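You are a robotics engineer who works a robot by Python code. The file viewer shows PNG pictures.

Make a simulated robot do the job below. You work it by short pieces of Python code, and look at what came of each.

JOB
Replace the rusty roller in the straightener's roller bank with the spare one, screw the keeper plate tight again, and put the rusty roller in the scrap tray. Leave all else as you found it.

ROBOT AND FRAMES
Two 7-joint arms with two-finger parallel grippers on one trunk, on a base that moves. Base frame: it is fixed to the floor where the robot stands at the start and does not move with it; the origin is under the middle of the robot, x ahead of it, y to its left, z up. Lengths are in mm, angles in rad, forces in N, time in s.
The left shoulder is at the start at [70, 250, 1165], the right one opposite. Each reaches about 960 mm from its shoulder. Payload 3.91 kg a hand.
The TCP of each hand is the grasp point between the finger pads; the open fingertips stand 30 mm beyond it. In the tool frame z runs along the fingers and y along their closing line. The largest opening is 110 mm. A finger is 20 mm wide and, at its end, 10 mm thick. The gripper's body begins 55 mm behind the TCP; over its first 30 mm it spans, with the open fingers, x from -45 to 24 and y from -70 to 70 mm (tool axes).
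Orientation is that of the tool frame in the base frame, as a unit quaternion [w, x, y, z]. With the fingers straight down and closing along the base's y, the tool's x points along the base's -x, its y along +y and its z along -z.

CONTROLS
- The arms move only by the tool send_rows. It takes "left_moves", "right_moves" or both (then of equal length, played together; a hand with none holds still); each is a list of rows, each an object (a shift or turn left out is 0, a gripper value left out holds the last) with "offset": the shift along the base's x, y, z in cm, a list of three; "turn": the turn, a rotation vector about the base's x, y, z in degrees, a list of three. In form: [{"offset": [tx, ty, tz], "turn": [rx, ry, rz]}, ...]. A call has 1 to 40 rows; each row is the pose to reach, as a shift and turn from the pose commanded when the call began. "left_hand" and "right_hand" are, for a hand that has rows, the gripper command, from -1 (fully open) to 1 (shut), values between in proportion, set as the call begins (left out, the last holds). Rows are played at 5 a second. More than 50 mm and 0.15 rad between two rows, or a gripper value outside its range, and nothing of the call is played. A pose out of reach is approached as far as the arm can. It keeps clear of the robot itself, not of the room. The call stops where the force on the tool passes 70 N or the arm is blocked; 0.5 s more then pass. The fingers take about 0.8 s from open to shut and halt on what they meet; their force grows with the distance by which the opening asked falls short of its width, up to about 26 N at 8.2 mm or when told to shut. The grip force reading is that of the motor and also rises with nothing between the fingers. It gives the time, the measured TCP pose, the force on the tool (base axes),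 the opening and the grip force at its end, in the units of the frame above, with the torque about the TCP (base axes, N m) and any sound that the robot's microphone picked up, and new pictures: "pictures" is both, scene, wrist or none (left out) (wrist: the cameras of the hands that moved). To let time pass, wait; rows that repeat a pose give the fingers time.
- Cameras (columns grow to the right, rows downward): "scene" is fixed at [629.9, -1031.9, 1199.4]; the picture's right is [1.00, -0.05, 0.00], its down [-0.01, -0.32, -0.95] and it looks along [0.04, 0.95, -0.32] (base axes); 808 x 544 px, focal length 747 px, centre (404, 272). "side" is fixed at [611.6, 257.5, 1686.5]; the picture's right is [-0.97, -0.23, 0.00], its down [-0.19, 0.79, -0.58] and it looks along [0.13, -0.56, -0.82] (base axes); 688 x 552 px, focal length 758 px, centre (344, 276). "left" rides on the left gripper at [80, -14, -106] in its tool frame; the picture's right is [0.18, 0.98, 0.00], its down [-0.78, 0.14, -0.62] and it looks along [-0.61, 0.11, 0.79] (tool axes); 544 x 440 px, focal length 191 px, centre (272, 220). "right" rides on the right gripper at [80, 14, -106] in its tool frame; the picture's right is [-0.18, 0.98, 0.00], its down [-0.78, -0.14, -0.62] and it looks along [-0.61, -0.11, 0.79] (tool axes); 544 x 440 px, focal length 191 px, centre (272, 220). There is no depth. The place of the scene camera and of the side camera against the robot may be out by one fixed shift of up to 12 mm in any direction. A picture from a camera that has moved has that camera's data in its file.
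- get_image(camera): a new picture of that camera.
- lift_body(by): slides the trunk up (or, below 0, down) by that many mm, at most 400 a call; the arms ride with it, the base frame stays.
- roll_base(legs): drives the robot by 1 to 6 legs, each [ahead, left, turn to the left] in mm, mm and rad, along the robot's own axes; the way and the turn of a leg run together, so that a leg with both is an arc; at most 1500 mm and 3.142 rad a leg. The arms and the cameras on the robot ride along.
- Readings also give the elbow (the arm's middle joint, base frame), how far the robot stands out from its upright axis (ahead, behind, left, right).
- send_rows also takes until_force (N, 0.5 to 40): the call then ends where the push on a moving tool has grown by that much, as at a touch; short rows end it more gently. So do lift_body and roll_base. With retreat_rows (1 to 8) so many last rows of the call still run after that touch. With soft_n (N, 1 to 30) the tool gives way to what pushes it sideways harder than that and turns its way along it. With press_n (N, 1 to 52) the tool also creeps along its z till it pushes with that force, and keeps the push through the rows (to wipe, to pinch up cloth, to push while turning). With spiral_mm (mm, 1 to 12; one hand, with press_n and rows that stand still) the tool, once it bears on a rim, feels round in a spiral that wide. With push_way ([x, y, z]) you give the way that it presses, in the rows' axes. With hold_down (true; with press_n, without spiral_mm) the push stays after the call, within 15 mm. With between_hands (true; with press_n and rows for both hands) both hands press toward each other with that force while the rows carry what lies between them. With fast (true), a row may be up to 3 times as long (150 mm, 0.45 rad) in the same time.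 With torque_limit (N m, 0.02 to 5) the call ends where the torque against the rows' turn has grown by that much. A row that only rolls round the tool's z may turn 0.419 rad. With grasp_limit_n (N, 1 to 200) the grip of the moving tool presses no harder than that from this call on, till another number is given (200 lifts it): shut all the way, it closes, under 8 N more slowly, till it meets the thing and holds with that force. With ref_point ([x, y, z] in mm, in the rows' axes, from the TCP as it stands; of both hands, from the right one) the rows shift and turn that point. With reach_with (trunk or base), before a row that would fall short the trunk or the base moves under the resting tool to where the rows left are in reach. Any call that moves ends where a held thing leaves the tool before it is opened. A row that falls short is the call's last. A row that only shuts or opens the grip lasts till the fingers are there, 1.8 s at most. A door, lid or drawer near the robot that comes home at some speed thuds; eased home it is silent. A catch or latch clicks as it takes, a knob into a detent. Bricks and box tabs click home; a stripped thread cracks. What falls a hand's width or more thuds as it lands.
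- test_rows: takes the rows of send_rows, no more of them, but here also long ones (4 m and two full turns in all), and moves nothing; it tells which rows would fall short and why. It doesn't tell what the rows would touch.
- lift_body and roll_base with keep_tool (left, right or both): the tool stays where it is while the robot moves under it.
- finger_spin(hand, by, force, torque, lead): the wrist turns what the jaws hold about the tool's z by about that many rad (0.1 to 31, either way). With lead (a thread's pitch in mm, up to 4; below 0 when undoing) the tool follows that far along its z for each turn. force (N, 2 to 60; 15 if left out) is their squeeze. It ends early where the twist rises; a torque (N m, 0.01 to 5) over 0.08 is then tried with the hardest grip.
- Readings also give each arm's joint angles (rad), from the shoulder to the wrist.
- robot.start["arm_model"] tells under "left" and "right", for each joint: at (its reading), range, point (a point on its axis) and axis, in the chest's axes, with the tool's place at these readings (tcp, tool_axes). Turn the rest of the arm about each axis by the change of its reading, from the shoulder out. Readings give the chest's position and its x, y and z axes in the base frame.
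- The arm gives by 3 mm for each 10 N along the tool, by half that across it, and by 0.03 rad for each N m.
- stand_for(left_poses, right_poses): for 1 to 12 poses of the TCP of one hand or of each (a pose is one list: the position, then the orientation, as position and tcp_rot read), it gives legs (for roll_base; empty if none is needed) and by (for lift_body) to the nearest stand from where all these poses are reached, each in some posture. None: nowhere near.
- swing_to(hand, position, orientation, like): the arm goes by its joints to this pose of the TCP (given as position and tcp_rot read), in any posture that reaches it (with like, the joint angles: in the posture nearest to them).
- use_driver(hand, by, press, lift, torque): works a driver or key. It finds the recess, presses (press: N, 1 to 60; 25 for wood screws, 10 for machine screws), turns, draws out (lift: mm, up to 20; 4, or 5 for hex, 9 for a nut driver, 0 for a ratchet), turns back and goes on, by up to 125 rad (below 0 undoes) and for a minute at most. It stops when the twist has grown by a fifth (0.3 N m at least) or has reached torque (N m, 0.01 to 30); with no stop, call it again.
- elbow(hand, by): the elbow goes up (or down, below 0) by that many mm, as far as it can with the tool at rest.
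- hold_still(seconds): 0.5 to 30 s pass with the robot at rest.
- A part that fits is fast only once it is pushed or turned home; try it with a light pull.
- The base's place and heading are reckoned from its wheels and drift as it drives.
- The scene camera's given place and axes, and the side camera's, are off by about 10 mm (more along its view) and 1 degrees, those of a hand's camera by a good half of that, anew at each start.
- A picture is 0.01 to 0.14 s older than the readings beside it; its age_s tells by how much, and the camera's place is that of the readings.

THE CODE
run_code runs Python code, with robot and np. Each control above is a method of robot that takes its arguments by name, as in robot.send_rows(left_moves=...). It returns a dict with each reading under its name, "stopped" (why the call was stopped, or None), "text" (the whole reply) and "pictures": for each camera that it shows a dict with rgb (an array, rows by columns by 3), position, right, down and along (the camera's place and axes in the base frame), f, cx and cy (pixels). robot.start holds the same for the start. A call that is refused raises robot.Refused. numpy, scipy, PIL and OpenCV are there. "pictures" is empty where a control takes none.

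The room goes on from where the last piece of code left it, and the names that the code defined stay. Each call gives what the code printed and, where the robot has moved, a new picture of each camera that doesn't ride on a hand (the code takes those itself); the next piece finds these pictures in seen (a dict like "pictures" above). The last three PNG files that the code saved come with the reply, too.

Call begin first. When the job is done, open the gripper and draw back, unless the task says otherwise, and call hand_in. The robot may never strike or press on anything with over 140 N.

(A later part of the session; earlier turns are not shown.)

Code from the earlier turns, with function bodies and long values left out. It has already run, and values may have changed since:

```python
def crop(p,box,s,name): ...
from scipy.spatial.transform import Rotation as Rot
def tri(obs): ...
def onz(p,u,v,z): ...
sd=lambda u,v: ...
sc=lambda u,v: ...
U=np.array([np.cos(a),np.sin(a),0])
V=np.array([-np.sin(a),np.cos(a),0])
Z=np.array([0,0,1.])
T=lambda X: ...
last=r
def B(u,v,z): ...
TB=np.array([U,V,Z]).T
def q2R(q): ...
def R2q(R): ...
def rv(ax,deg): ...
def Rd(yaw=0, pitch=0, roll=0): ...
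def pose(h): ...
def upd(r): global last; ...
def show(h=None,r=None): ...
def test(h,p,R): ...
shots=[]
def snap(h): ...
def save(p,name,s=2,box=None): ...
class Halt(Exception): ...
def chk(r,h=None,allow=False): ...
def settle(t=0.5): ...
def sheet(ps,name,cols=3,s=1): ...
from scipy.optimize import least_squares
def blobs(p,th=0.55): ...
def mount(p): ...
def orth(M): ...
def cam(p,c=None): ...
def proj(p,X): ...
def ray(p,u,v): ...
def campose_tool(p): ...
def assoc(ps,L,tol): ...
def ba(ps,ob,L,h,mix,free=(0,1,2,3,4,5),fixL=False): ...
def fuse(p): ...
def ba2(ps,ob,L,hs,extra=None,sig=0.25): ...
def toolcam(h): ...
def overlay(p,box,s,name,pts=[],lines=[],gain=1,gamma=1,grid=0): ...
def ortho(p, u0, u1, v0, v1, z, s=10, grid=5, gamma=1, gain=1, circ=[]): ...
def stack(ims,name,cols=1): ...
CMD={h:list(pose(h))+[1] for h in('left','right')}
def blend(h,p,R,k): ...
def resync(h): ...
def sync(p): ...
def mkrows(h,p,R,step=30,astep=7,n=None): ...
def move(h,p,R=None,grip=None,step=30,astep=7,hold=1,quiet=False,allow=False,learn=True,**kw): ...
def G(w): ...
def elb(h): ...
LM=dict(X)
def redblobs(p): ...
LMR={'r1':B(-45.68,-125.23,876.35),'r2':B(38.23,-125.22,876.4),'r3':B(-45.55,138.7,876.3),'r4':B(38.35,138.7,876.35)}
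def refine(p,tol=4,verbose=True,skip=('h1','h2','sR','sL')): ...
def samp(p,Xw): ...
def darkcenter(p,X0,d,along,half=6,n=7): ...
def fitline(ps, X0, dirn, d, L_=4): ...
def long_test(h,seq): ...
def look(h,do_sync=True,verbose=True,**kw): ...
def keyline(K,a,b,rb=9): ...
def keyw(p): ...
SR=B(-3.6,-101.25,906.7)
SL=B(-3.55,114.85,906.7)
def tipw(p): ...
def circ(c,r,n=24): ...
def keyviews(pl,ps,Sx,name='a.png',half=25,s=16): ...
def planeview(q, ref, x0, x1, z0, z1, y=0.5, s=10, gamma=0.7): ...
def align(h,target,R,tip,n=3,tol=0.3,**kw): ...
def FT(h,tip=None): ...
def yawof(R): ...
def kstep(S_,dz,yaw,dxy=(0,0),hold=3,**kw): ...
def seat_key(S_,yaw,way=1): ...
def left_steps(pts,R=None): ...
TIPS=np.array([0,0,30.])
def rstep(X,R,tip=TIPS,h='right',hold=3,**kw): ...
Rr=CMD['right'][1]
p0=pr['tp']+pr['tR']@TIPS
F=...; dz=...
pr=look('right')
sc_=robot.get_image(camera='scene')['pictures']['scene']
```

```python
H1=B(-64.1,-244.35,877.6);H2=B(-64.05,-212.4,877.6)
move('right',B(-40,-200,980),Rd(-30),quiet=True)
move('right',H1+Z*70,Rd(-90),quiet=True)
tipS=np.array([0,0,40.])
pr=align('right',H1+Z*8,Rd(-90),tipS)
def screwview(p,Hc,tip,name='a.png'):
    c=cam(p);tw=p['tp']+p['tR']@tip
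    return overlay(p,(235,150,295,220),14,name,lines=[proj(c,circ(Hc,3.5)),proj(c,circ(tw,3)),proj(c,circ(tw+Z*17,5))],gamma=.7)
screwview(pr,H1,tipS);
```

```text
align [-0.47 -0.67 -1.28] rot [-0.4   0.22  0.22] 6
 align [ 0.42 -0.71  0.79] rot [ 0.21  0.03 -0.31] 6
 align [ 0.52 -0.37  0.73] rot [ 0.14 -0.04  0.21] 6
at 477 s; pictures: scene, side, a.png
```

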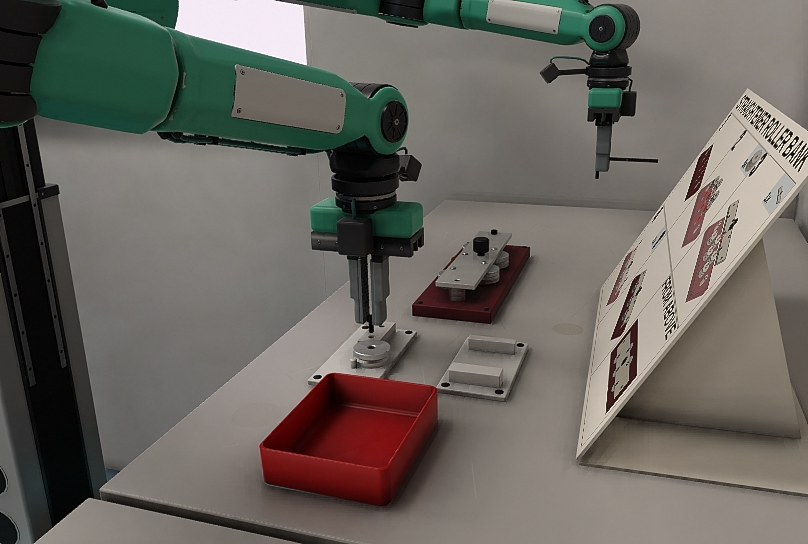

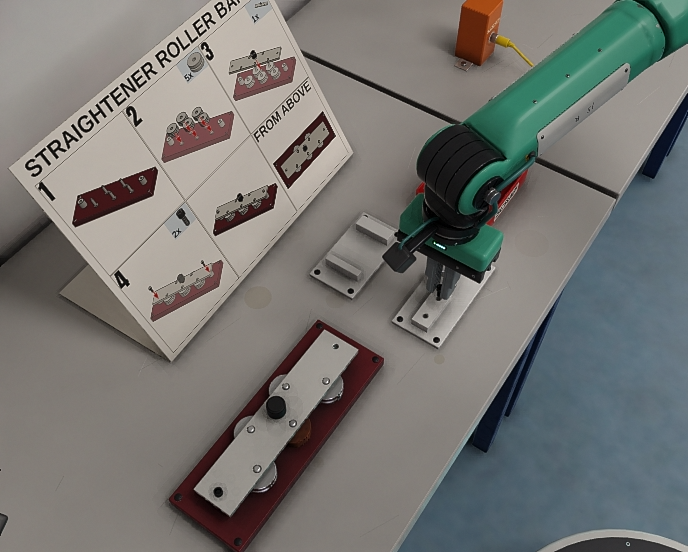

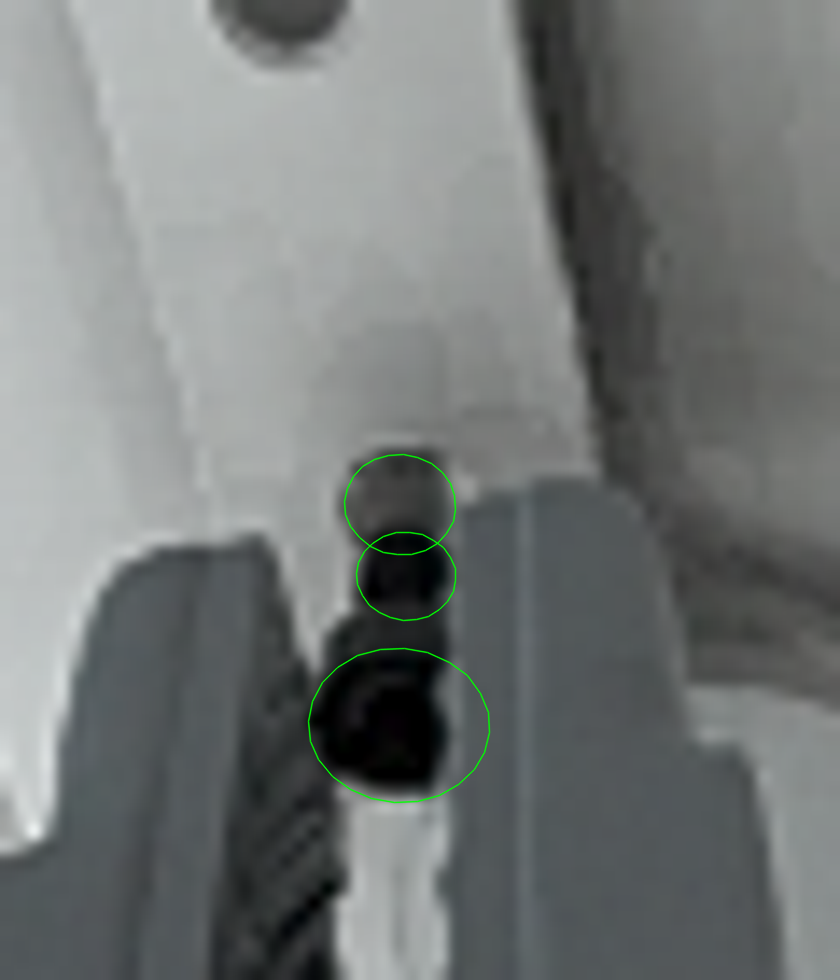

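```python
def lower(Xc,R,tip,dzs,fmax=2.5,h='right',gain=0.1,dxy=None):
    dxy=np.zeros(2) if dxy is None else dxy
    for dz in dzs:
        F,M=rstep(Xc+Z*dz+U*dxy[0]+V*dxy[1],R,tip,h=h)
        if np.linalg.norm(F[:2])>0.8:dxy+=F[:2]*gain
        if F[2]>fmax:break
    return dz,F,dxy
dz,F,dxy=lower(H1,Rd(-90),tipS,(3,1,-0.5,-2,-4,-6,-8,-9.5,-11))
pr=look('right',do_sync=False);print(T(pr['tp']+pr['tR']@TIPS));screwview(pr,H1,tipS);
```

```text
to [ -64.1  -244.35  880.6 ] F [0.13 0.21 0.06] M [-0.   -0.04  0.02] at [ -64.33 -244.32  880.7 ] w 9.0 []
to [ -64.1  -244.35  878.6 ] F [ 0.25 -0.33 -0.05] M [-0.   -0.01  0.01] at [ -64.95 -243.61  878.1 ] w 9.0 []
to [ -64.1  -244.35  877.1 ] F [ 0.67 -0.78  0.23] M [ 0.02 -0.04 -0.01] at [ -63.42 -244.52  877.  ] w 9.0 []
to [ -64.03 -244.43  875.6 ] F [ 0.49 -0.91  0.22] M [ 0.04 -0.05  0.  ] at [ -64.41 -243.62  875.7 ] w 9.0 []
to [ -63.98 -244.52  873.6 ] F [ 0.68 -0.38  0.03] M [0.02 0.02 0.03] at [ -63.73 -243.14  873.7 ] w 9.0 []
to [ -63.98 -244.52  871.6 ] F [ 1.33 -0.96  0.26] M [0.01 0.01 0.  ] at [ -64.82 -244.21  871.  ] w 9.0 []
to [ -63.85 -244.61  869.6 ] F [ 1.86 -0.59  0.31] M [-0.03  0.02  0.  ] at [ -63.91 -244.07  869.  ] w 9.0 []
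to [ -63.67 -244.67  868.1 ] F [ 0.43 -1.45  4.74] M [0.02 0.   0.  ] at [ -63.83 -244.05  869.  ] w 9.0 []
refined ['kb1', 'kb2', 'kb3', 'sb2', 'sb3', 'sb4'] [-0.58  0.59  0.22] max 0.18 tcp [ -64.57 -243.45  909.31]
[ -64.54 -243.48  879.31]
at 485 s; pictures: scene, side, a.png
```

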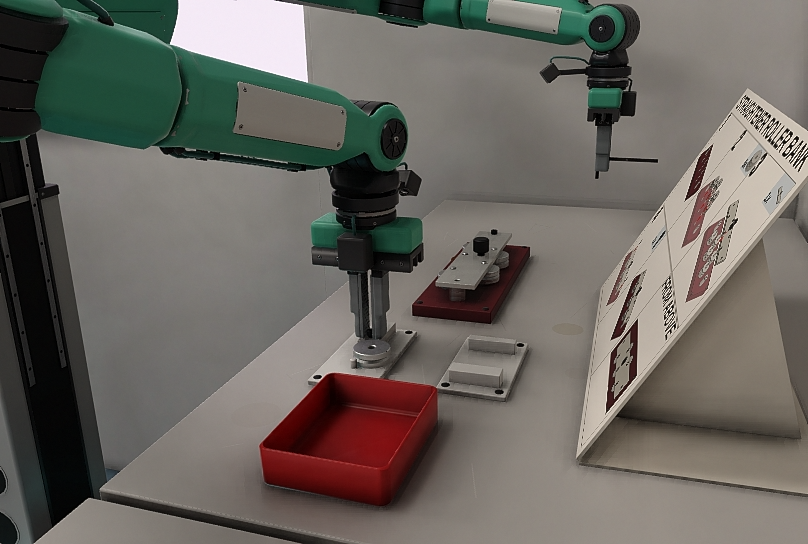

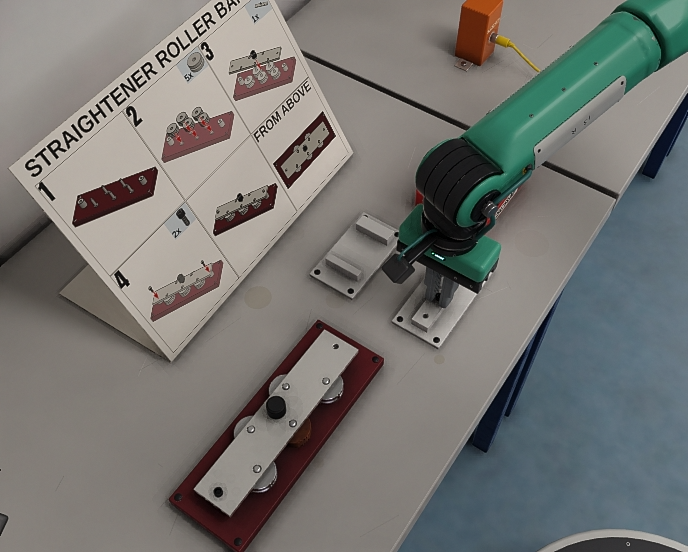

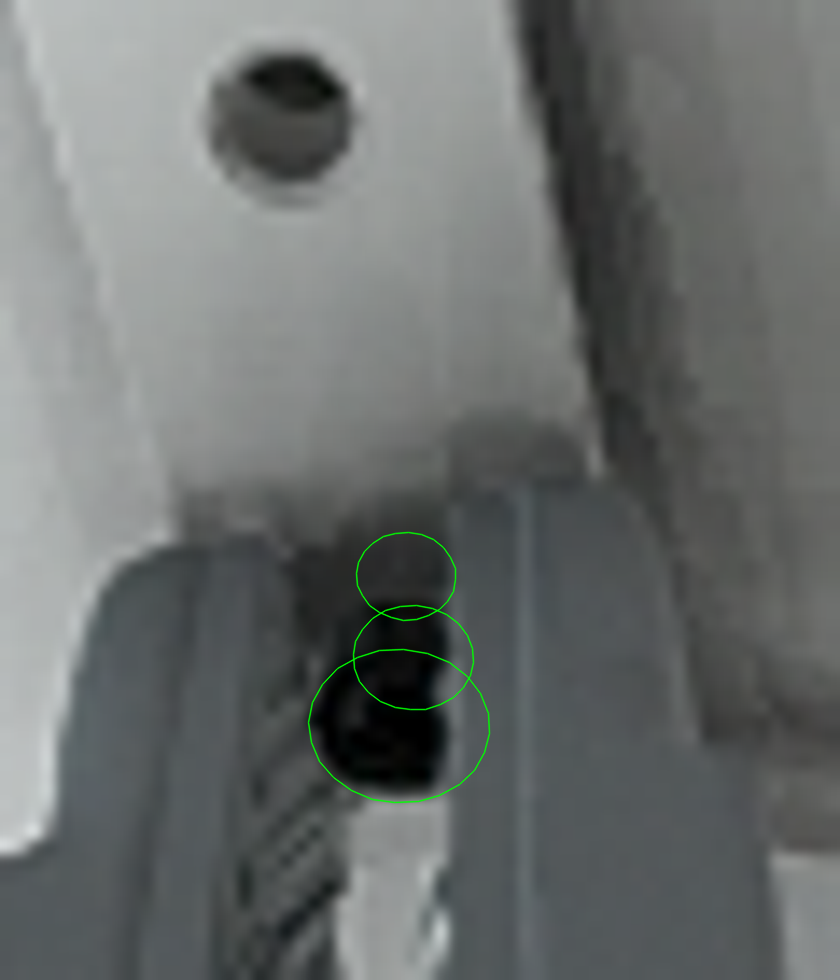

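```python
rstep(H1+Z*(dz+1)+U*dxy[0]+V*dxy[1],Rd(-90),tipS,hold=1)
move('right',None,grip=G(20),hold=4,learn=False,quiet=True)
move('right',H1+Z*60,Rd(-90),step=10,quiet=True)
p1=look('right')
move('right',B(-30,-150,1000),Rd(-90),quiet=True)
print(test('right',SL+Z*45,Rd(-130)))
move('right',B(0,60,1000),Rd(-130),quiet=True);print(elb('right'))
move('right',SL+Z*50,Rd(-130),quiet=True,step=15)
pr=align('right',SL+Z*4,Rd(-130),TIPS);show()
stack([overlay(p1,(220,110,320,210),9,None,gamma=.7),overlay(pr,(220,130,320,230),9,None,lines=[proj(cam(pr),circ(SL,5))],gamma=.7)],'a.png',2)
```

```text
to [ -63.62 -244.82  869.1 ] F [-0.53 -1.7   3.3 ] M [ 0.01 -0.01  0.02] at [ -63.81 -243.97  869.  ] w 9.0 []
refined ['kb1', 'kb2', 'kb3', 'sb1', 'sb2', 'sb3'] [ 0.36 -0.47  0.61] max 0.11 tcp [ -64.24 -242.14  936.61]
every row is in reach
[-149.51 -283.83 1228.8 ]
OFF by 8.508560339967955
 align [ 0.48 -1.88  7.31] rot [-0.16 -0.31  0.04] 2
 align [ 0.22 -1.64  4.87] rot [ 0.21 -0.16 -0.42] 2
 align [ 0.03 -1.77  3.18] rot [ 0.23 -0.14 -0.37] 2
left T [135.88 290.6  999.1 ] z [-0. -0. -1.] x [-1. -0.  0.] F [ 0.67 -0.07 -0.9 ] M [-0.    0.01  0.02] w 4.2 g 26.4 q [ 1.35  0.73 -1.51  1.01  1.48 -1.41  0.29]
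right T [ -2.19 111.74 944.2 ] z [ 0.  0. -1.] x [0.65 0.76 0.  ] F [0.31 0.87 0.6 ] M [ 0.02 -0.03  0.01] w 19.9 g 0.0 q [ 1.24 -0.39 -1.58  0.7  -1.86  1.4   0.25]
['stops so far: 1']
at 496 s; pictures: scene, side, a.png
```

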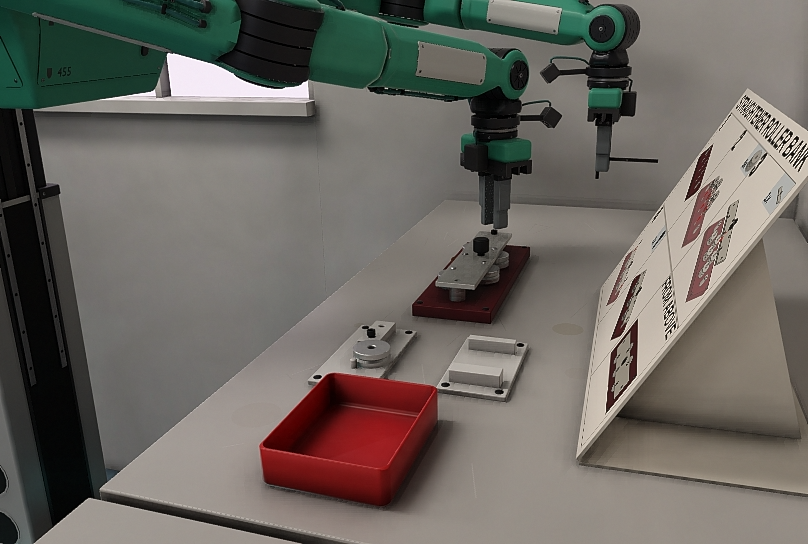

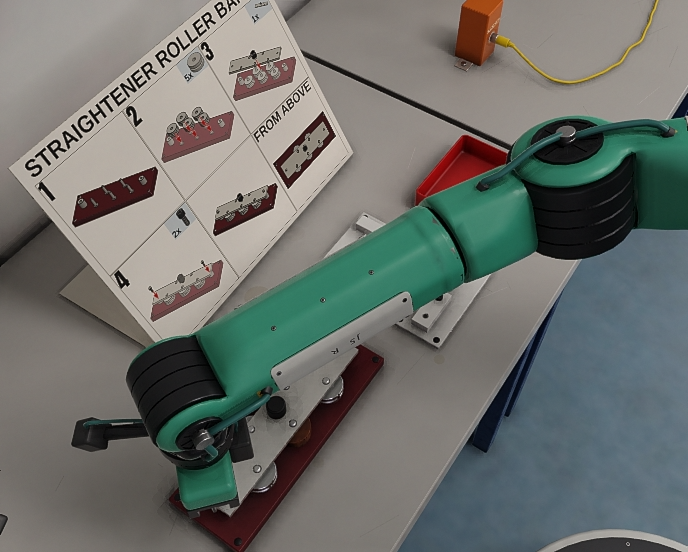

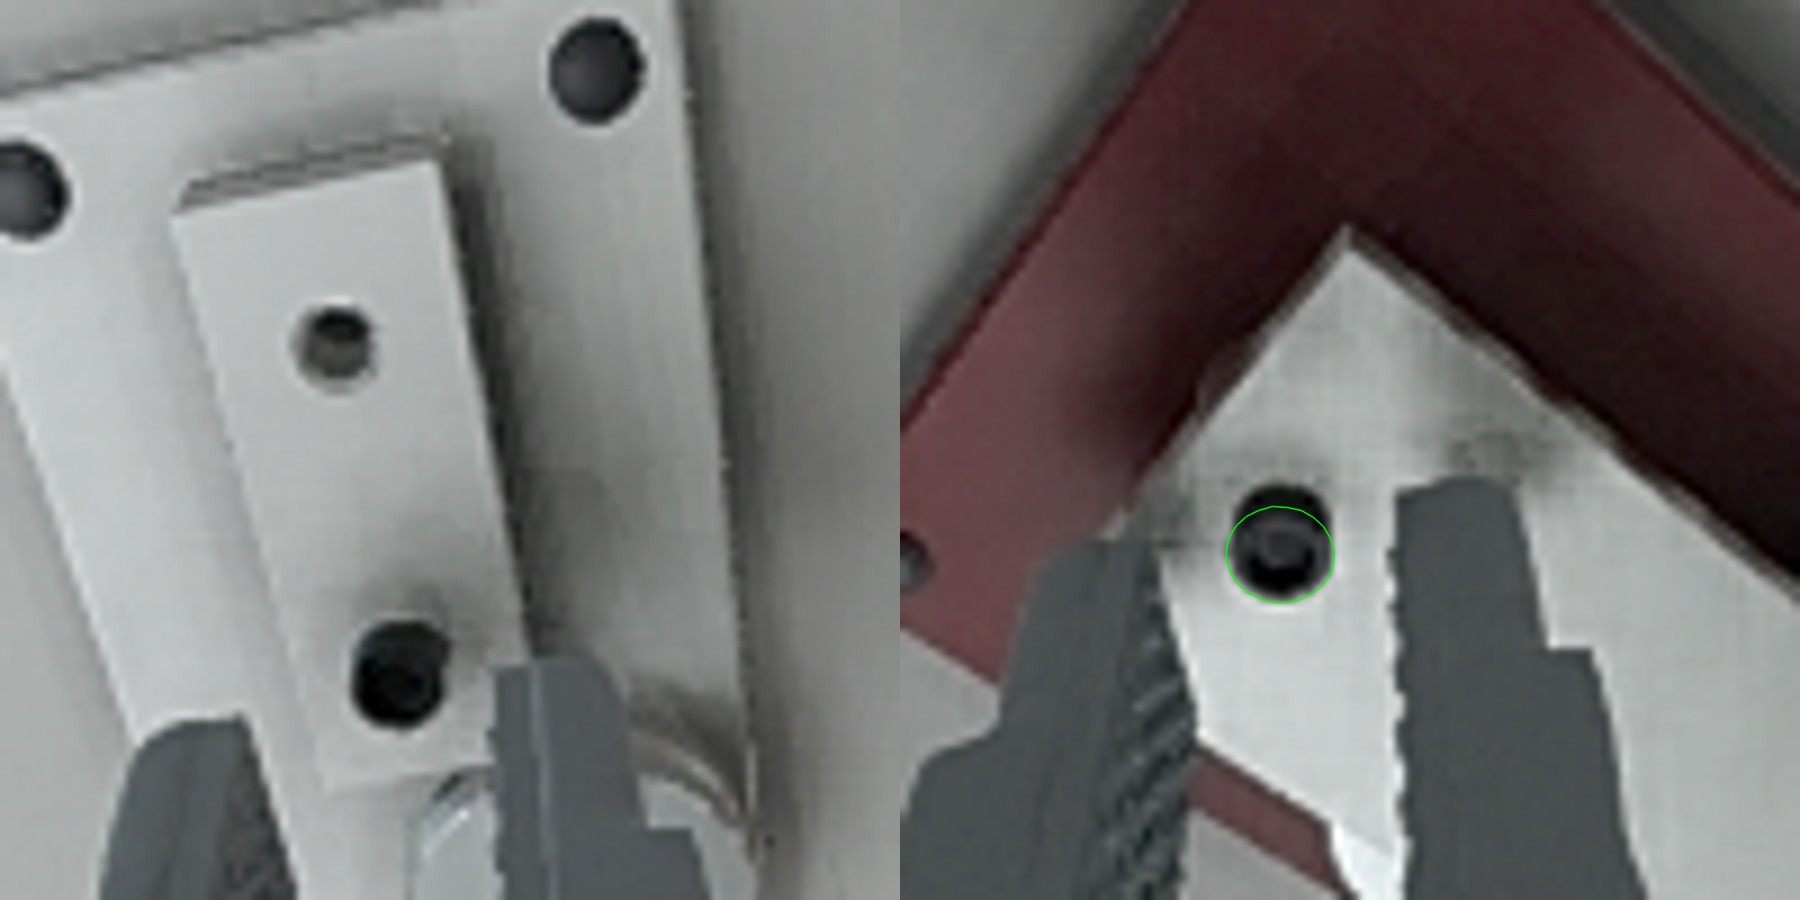

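```python
resync('right')
move('right',B(-2,105,1000),Rd(-130),quiet=True)
move('right',B(0,-60,1010),Rd(-60),quiet=True)
left_steps([(100,285,1000)],Rd(0))
r=upd(robot.roll_base(legs=[[0,0,0.2]],keep_tool='both'));show();print(r['robot x, y, heading'],elb('left'),elb('right'))
resync('left');resync('right')
reg=[]
for x,R in [((0,-100,1000),Rd(0)),((20,-180,990),Rd(-40)),((20,0,1000),Rd(0)),((10,-120,990),Rd(-90)),((30,-60,1000),Rd(20))]:
    move('right',B(*x),R,quiet=True);settle();q=fuse(snap('right'));q['bl']=blobs(q);q['rb']=redblobs(q);reg.append(q)
def register(reg):
    ob=[]
    Lm={k:v for k,v in LM.items() if k not in('h1','h2','sR','sL')}
    ob=assoc(reg,Lm,9)+assoc([dict(q,bl=q['rb']) for q in reg],LMR,9);Lm.update(LMR)
    cms=[cam(q) for q in reg]
    def f(e):
        Rr=Rot.from_rotvec(e[3:]*1e-3).as_matrix();c0=B(0,-100,880)
        return np.concatenate([proj(cms[i],c0+Rr@(Lm[k]-c0)+e[:3])-uv for i,k,uv in ob]+[e[3:5]*.5])
    s=least_squares(f,np.zeros(6),loss='soft_l1');print(len(ob),TB.T@s.x[:3],s.x[3:],np.sqrt((s.fun**2).mean()));return s.x
e_reg=register(reg)
```

```text
(100, 285, 1000) [-251.22  401.65 1254.7 ]
left T [  99.57  286.41 1000.3 ] z [ 0. -0. -1.] x [-1. -0. -0.] F [-0.42  0.27 -0.1 ] M [-0.04  0.03 -0.01] w 4.2 g 25.9 q [ 1.37  0.48 -1.51  0.95  1.45 -1.43  0.28]
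right T [  -0.58  -59.88 1010.8 ] z [ 0.01  0.   -1.  ] x [-0.51  0.86 -0.  ] F [-0.3  -0.33 -1.  ] M [0.02 0.03 0.02] w 19.9 g 0.1 q [ 1.36  0.39 -1.58  1.58 -1.77  1.49 -0.71]
['stops so far: 1']
[164.1, 13.1, -0.162] [-264.25  365.26 1243.5 ] [ -94.4  -420.99 1237.4 ]
37 [ 0.22 -2.06 -0.02] [-0.44  0.44 -2.44] 0.33767222614647124
at 519 s; pictures: scene, side
```

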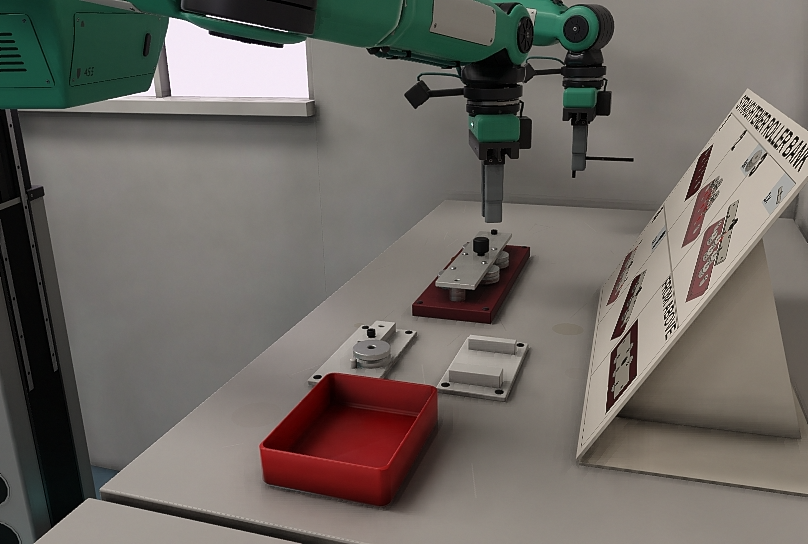

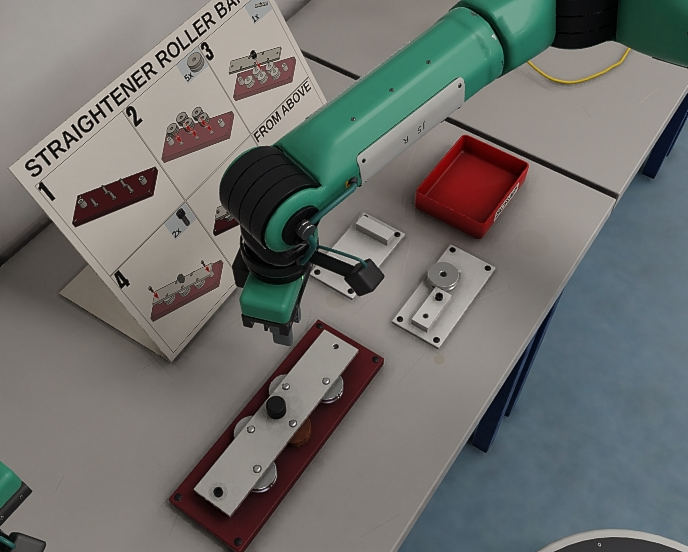

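```python
c0=B(0,-100,880);DR=Rot.from_rotvec([0,0,e_reg[5]*1e-3]).as_matrix();Dt=np.r_[e_reg[:2],0]
def fixp(x): return c0+DR.T@(np.array(x,float)-c0-Dt)
def pose(h): return fixp(last[h+'_position']),DR.T@q2R(last[h+'_tcp_rot'])
def snap(h):
    p=robot.get_image(camera=h)['pictures'][h]
    if h in('left','right'):
        p['tp'],p['tR']=pose(h);p['h']=h
        p['position']=fixp(p['position'])
        for k in('right','down','along'):p[k]=DR.T@np.array(p[k])
    shots.append(p);return p
resync('left');resync('right')
move('right',B(0,40,1000),Rd(-70),quiet=True)
move('right',SL+Z*60,Rd(-130),quiet=True,step=20)
pr=align('right',SL+Z*4,Rd(-130),TIPS);show('right');print(elb('right'))
overlay(pr,(220,130,320,230),9,'a.png',lines=[proj(cam(pr),circ(SL,5))],gamma=.7);
```

```text
align [ 0.66 -0.52  1.09] rot [ 0.05 -0.32  0.19] 2
 align [-0.34 -0.24 -0.6 ] rot [-0.19  0.29 -0.34] 2
 align [ 0.21 -0.08 -0.29] rot [ 0.34 -0.05  0.16] 2
right T [ -2.04 112.76 940.3 ] z [ 0.    0.01 -1.  ] x [0.64 0.77 0.01] F [-0.88  1.16  0.  ] M [-0.01 -0.    0.03] w 19.9 g 0.0 q [ 1.24 -0.07 -1.54  1.02 -1.88  1.43  0.43]
['stops so far: 1']
[-123.21 -239.35 1185.7 ]
at 529 s; pictures: scene, side, a.png
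```

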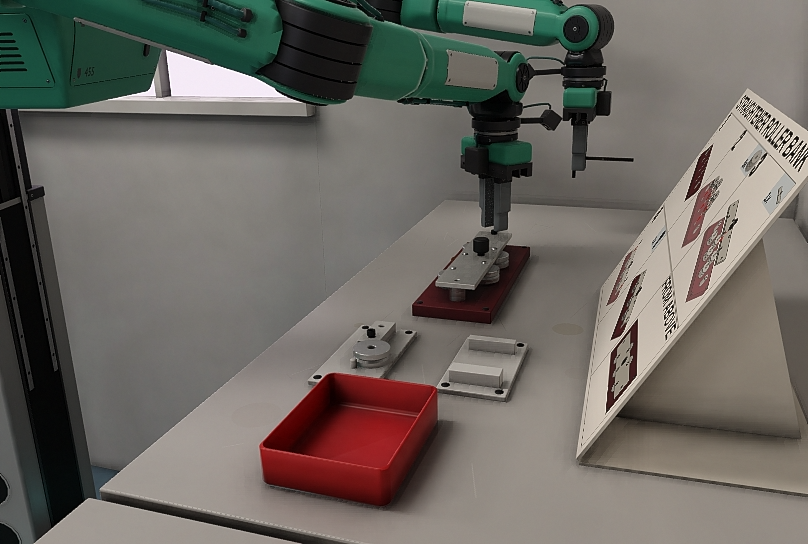

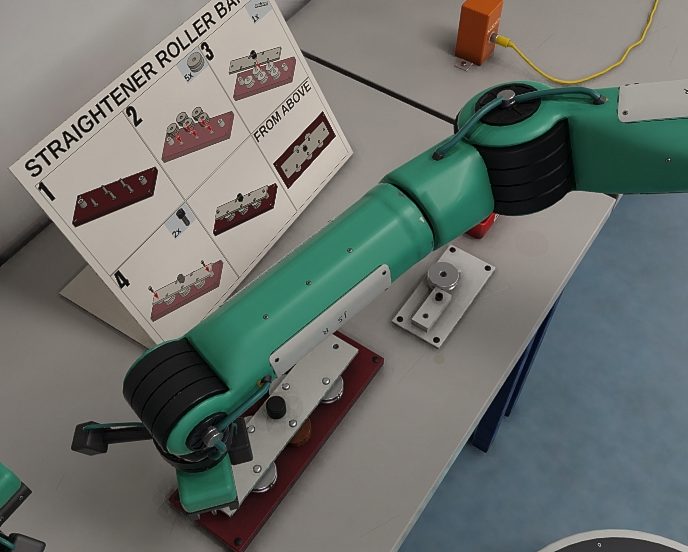

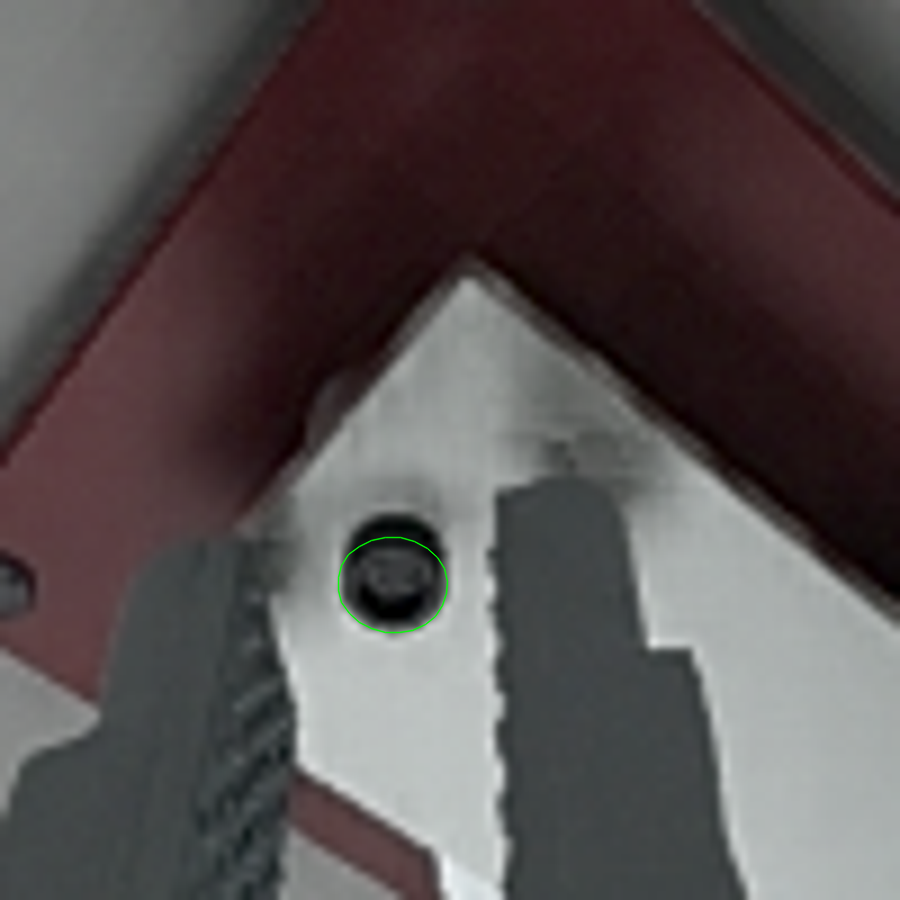

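```python
left_steps([(120,305,1020)],Rd(0))
pr=align('right',SL+Z*(-4.7),Rd(-130),TIPS,n=2)
r=upd(robot.finger_spin(hand='right',by=-12.5,force=12,lead=-1));resync('right');show('right');chk(r,allow=True)
pr=look('right');print(T(pr['tp']+pr['tR']@TIPS))
a1=overlay(pr,(220,130,320,230),9,None,lines=[proj(cam(pr),circ(SL+2.4*Z,5))],gamma=.7)
if not r['stopped']:
    pr=align('right',SL+Z*(2.4-7),Rd(-130),TIPS)
    r=upd(robot.finger_spin(hand='right',by=-25,force=12,lead=-1));resync('right');show('right')
    pr=look('right');print(T(pr['tp']+pr['tR']@TIPS))
stack([a1,overlay(pr,(220,130,320,230),9,None,gamma=.7)],'a.png',2)
```

```text
(120, 305, 1020) [-247.91  346.15 1253.  ]
 align [-1.08  0.02  0.26] rot [-0.07 -0.04 -0.09] 2
 align [-0.26  0.18 -0.27] rot [-0.07 -0.02 -0.07] 2
right T [ -2.3  113.41 933.5 ] z [ 0.   -0.01 -1.  ] x [ 0.68  0.73 -0.01] F [ 0.32  0.55 -0.1 ] M [0.04 0.   0.01] w 16.8 g 0.1 q [ 1.31 -0.09 -1.69  0.99 -1.75  1.35  0.5 ]
['stops so far: 1', 'fingers rolled: -12.497', 'strokes: 6']
refined ['r3', 'r4'] [ 0.18  0.19 -0.11] max 0.08 tcp [ -3.3  114.69 933.25]
[ -3.33 114.5  903.25]
 align [-0.02  0.24  0.42] rot [ 0.17 -0.1  -0.09] 2
right T [ -1.84 113.05 939.7 ] z [-0.01 -0.01 -1.  ] x [-0.76 -0.66  0.01] F [-0.5  -0.09 -0.2 ] M [-0.   -0.02 -0.01] w 8.8 g 14.3 q [ 1.37 -0.1  -1.79  1.   -1.63  1.3  -2.53]
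STOPPED it has come off its thread and is still held
['stops so far: 1', 'fingers rolled: -18.675', 'strokes: 7', 'stopped: it has come off its thread and is still held']
refined ['r3'] [ 0.08 -0.39 -0.11] max 0.02 tcp [ -3.47 115.42 939.96]
[ -3.74 115.26 909.96]
at 655 s; pictures: scene, side, a.png
```

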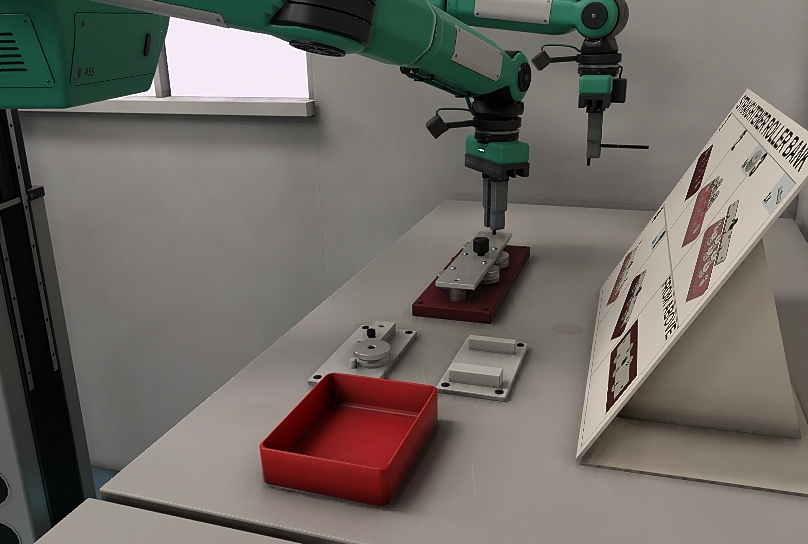

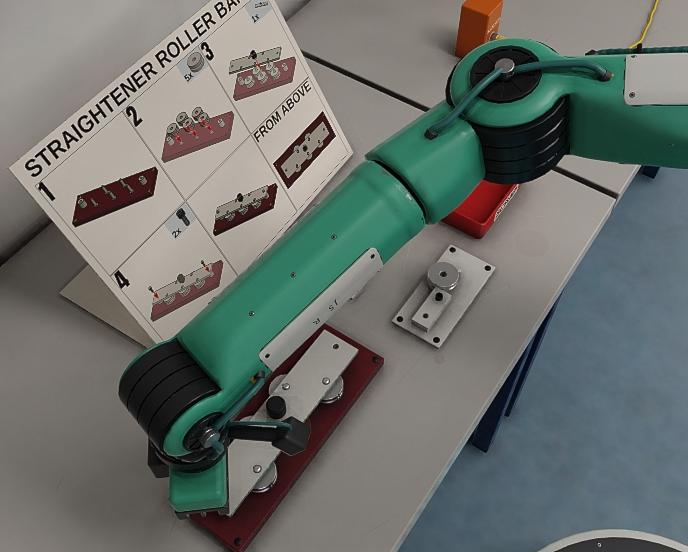

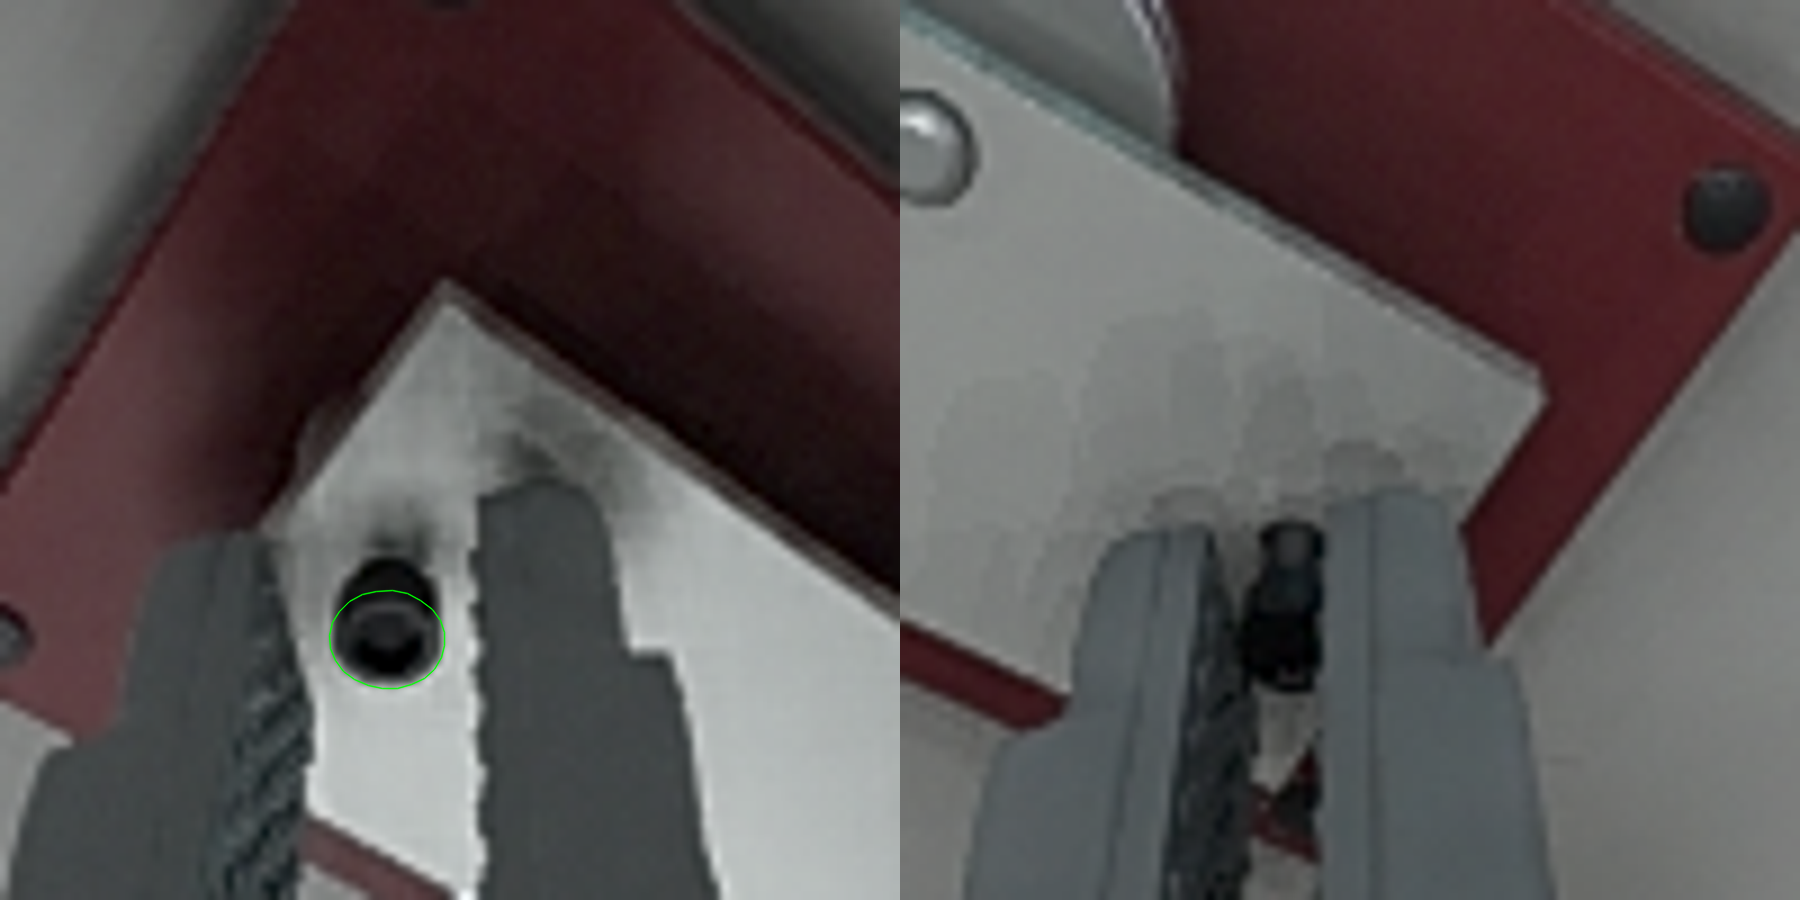

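```python
Rr=CMD['right'][1];p0=CMD['right'][0]+Rr@TIPS
for dz in (3,8,20,55):
    F,M=rstep(p0+Z*dz,Rr,hold=2)
    if abs(F[2])>3:raise Halt('force')
move('right',B(-40,-100,995),Rd(-40),quiet=True)
move('right',H2+Z*80,Rd(-90),quiet=True)
pr=align('right',H2+Z*8,Rd(-90),tipS)
a1=screwview(pr,H2,tipS,None)
dz,F,dxy=lower(H2,Rd(-90),tipS,(3,1,-0.5,-2,-4,-6,-8,-9.5,-11))
pr=look('right',do_sync=False);print(T(pr['tp']+pr['tR']@TIPS));stack([a1,screwview(pr,H2,tipS,None)],'a.png',2)
```

```text
to [ -2.84 114.95 912.7 ] F [ 0.32 -0.2  -0.01] M [0.03 0.02 0.02] at [ -3.06 116.9  914.1 ] w 8.8 []
to [ -2.84 114.95 917.7 ] F [ 0.13 -0.13  0.51] M [ 0.01 -0.01 -0.  ] at [ -3.37 114.64 918.5 ] w 8.8 []
to [ -2.84 114.95 929.7 ] F [-0.21 -0.19 -0.24] M [ 0.04  0.02 -0.01] at [ -3.74 115.44 931.1 ] w 8.8 []
to [ -2.84 114.95 964.7 ] F [-0.22  0.17  0.21] M [-0.   -0.04 -0.02] at [ -4.66 114.4  966.3 ] w 8.8 []
 align [ 0.28 -0.12  0.93] rot [-0.05  0.08  0.06] 7
 align [ 0.44 -0.36  0.08] rot [-0.07  0.12  0.05] 7
 align [-0.73  0.66 -0.63] rot [ 0.11 -0.25  0.05] 7
to [ -64.05 -212.4   880.6 ] F [ 0.18 -0.06 -0.05] M [0.02 0.01 0.  ] at [ -64.3  -212.26  881.1 ] w 8.8 []
to [ -64.05 -212.4   878.6 ] F [0.36 0.37 0.13] M [-0.02  0.    0.  ] at [ -62.94 -212.55  877.9 ] w 8.8 []
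to [ -64.05 -212.4   877.1 ] F [-0.04  0.65  0.1 ] M [0.   0.01 0.02] at [ -63.3  -213.01  877.1 ] w 8.8 []
to [ -64.05 -212.4   875.6 ] F [0.08 0.81 0.2 ] M [-0.01 -0.01  0.  ] at [ -63.51 -212.45  876.1 ] w 8.8 []
to [ -64.04 -212.32  873.6 ] F [ 0.07  1.04 -0.11] M [-0.04  0.01  0.03] at [ -63.04 -213.12  873.4 ] w 8.8 []
to [ -64.03 -212.22  871.6 ] F [-0.09 -0.1   0.03] M [ 0.01 -0.    0.02] at [ -64.24 -211.12  871.8 ] w 8.8 []
to [ -64.03 -212.22  869.6 ] F [ 0.36 -0.21 -0.18] M [ 0.   -0.02 -0.02] at [ -62.97 -211.91  869.8 ] w 8.8 []
to [ -64.03 -212.22  868.1 ] F [-0.21 -0.15  3.99] M [0.02 0.02 0.01] at [ -62.88 -211.88  869.6 ] w 8.8 []
refined ['kb2', 'kb3', 'sb2', 'sb3', 'r1'] [-0.03 -0.58 -0.31] max 0.1 tcp [ -63.82 -212.52  909.38]
[ -63.67 -212.4   879.38]
at 675 s; pictures: scene, side, a.png
```

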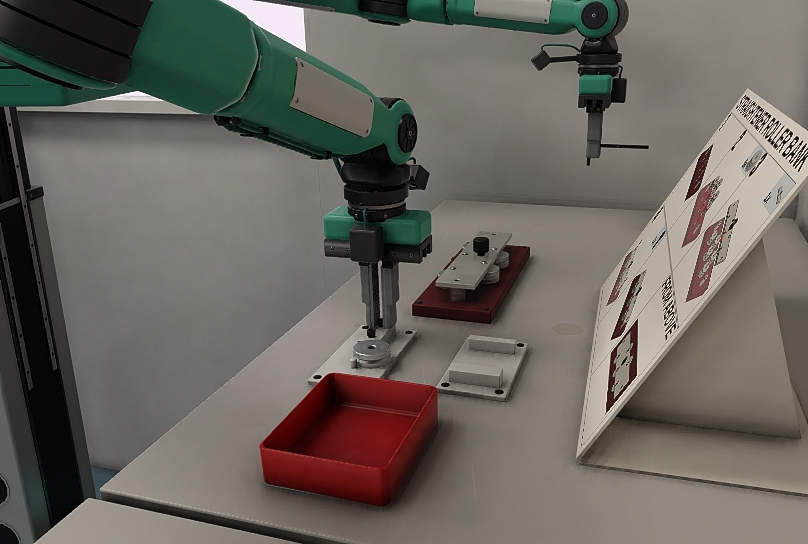

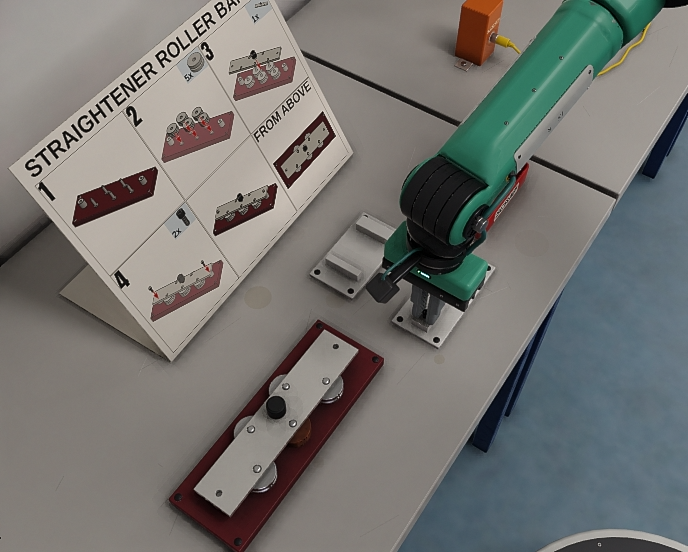

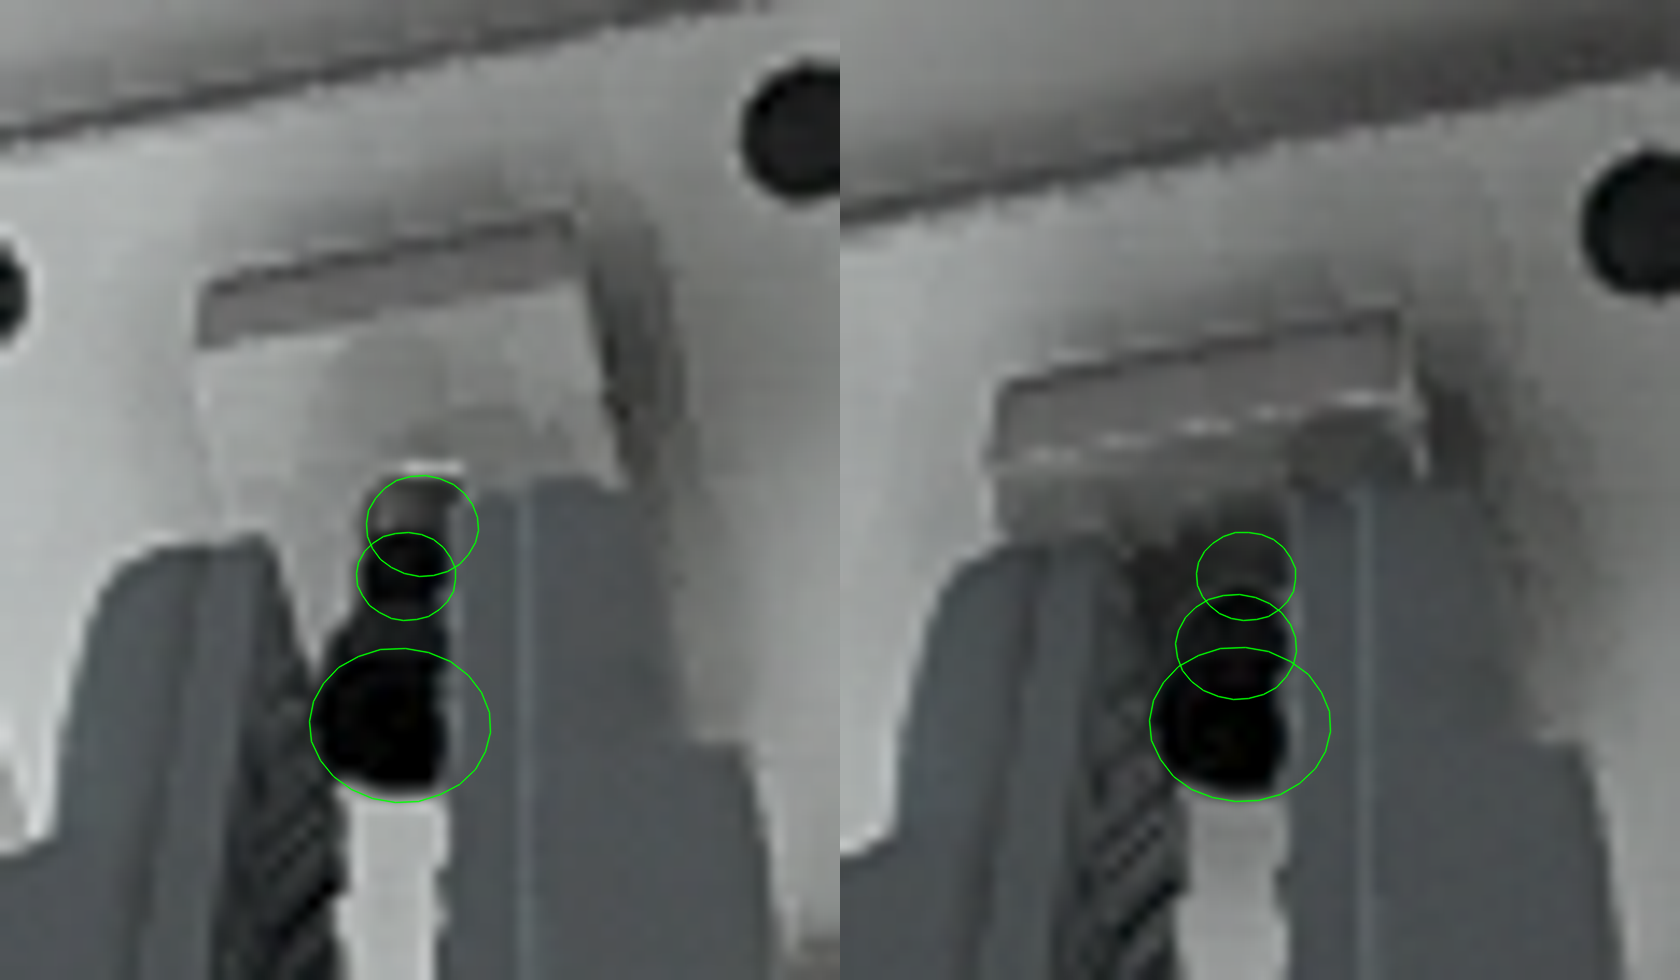

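```python
rstep(H2+Z*(dz+1)+U*dxy[0]+V*dxy[1],Rd(-90),tipS,hold=1)
move('right',None,grip=G(20),hold=4,learn=False,quiet=True)
move('right',H2+Z*70,Rd(-90),step=10,quiet=True)
move('right',B(-20,-100,1000),Rd(-40),quiet=True)
move('right',B(40,-10,985),Rd(0),grip=G(40),quiet=True)
pa=look('right')
KN=B(-3.6,6.8,900.7)
move('right',KN+Z*65,Rd(0),quiet=True)
pr=align('right',KN+Z*4,Rd(0),TIPS,until_force=6)
stack([ortho(pa,-55,45,-135,150,900.7,s=5,grid=10,circ=[(-3.6,-101.25,3.3),(-3.55,114.85,3.3)]),ortho(pr,-55,45,-135,150,900.7,s=5,grid=10)],'a.png')
overlay(pr,(200,130,340,240),8,'b.png',lines=[proj(cam(pr),circ(KN+Z*24,10))],gamma=.7);
```

```text
to [ -64.03 -212.22  869.1 ] F [-0.12 -0.26  2.  ] M [ 0.01 -0.    0.05] at [ -62.92 -211.94  869.6 ] w 8.8 []
refined ['kb1', 'kb2', 'kb3', 'sb3', 'r1', 'r2', 'r3', 'r4'] [ 0.65 -0.94  0.72] max 0.29 tcp [ 39.51 -10.5  984.34]
 align [0.22 0.9  0.76] rot [-0.14  0.1   0.17] 5
 align [-0.07 -0.62 -0.23] rot [-0.15  0.11  0.17] 5
 align [-0.08  0.12 -0.28] rot [ 0.43 -0.15 -0.33] 5
at 689 s; pictures: scene, side, a.png, b.png
```

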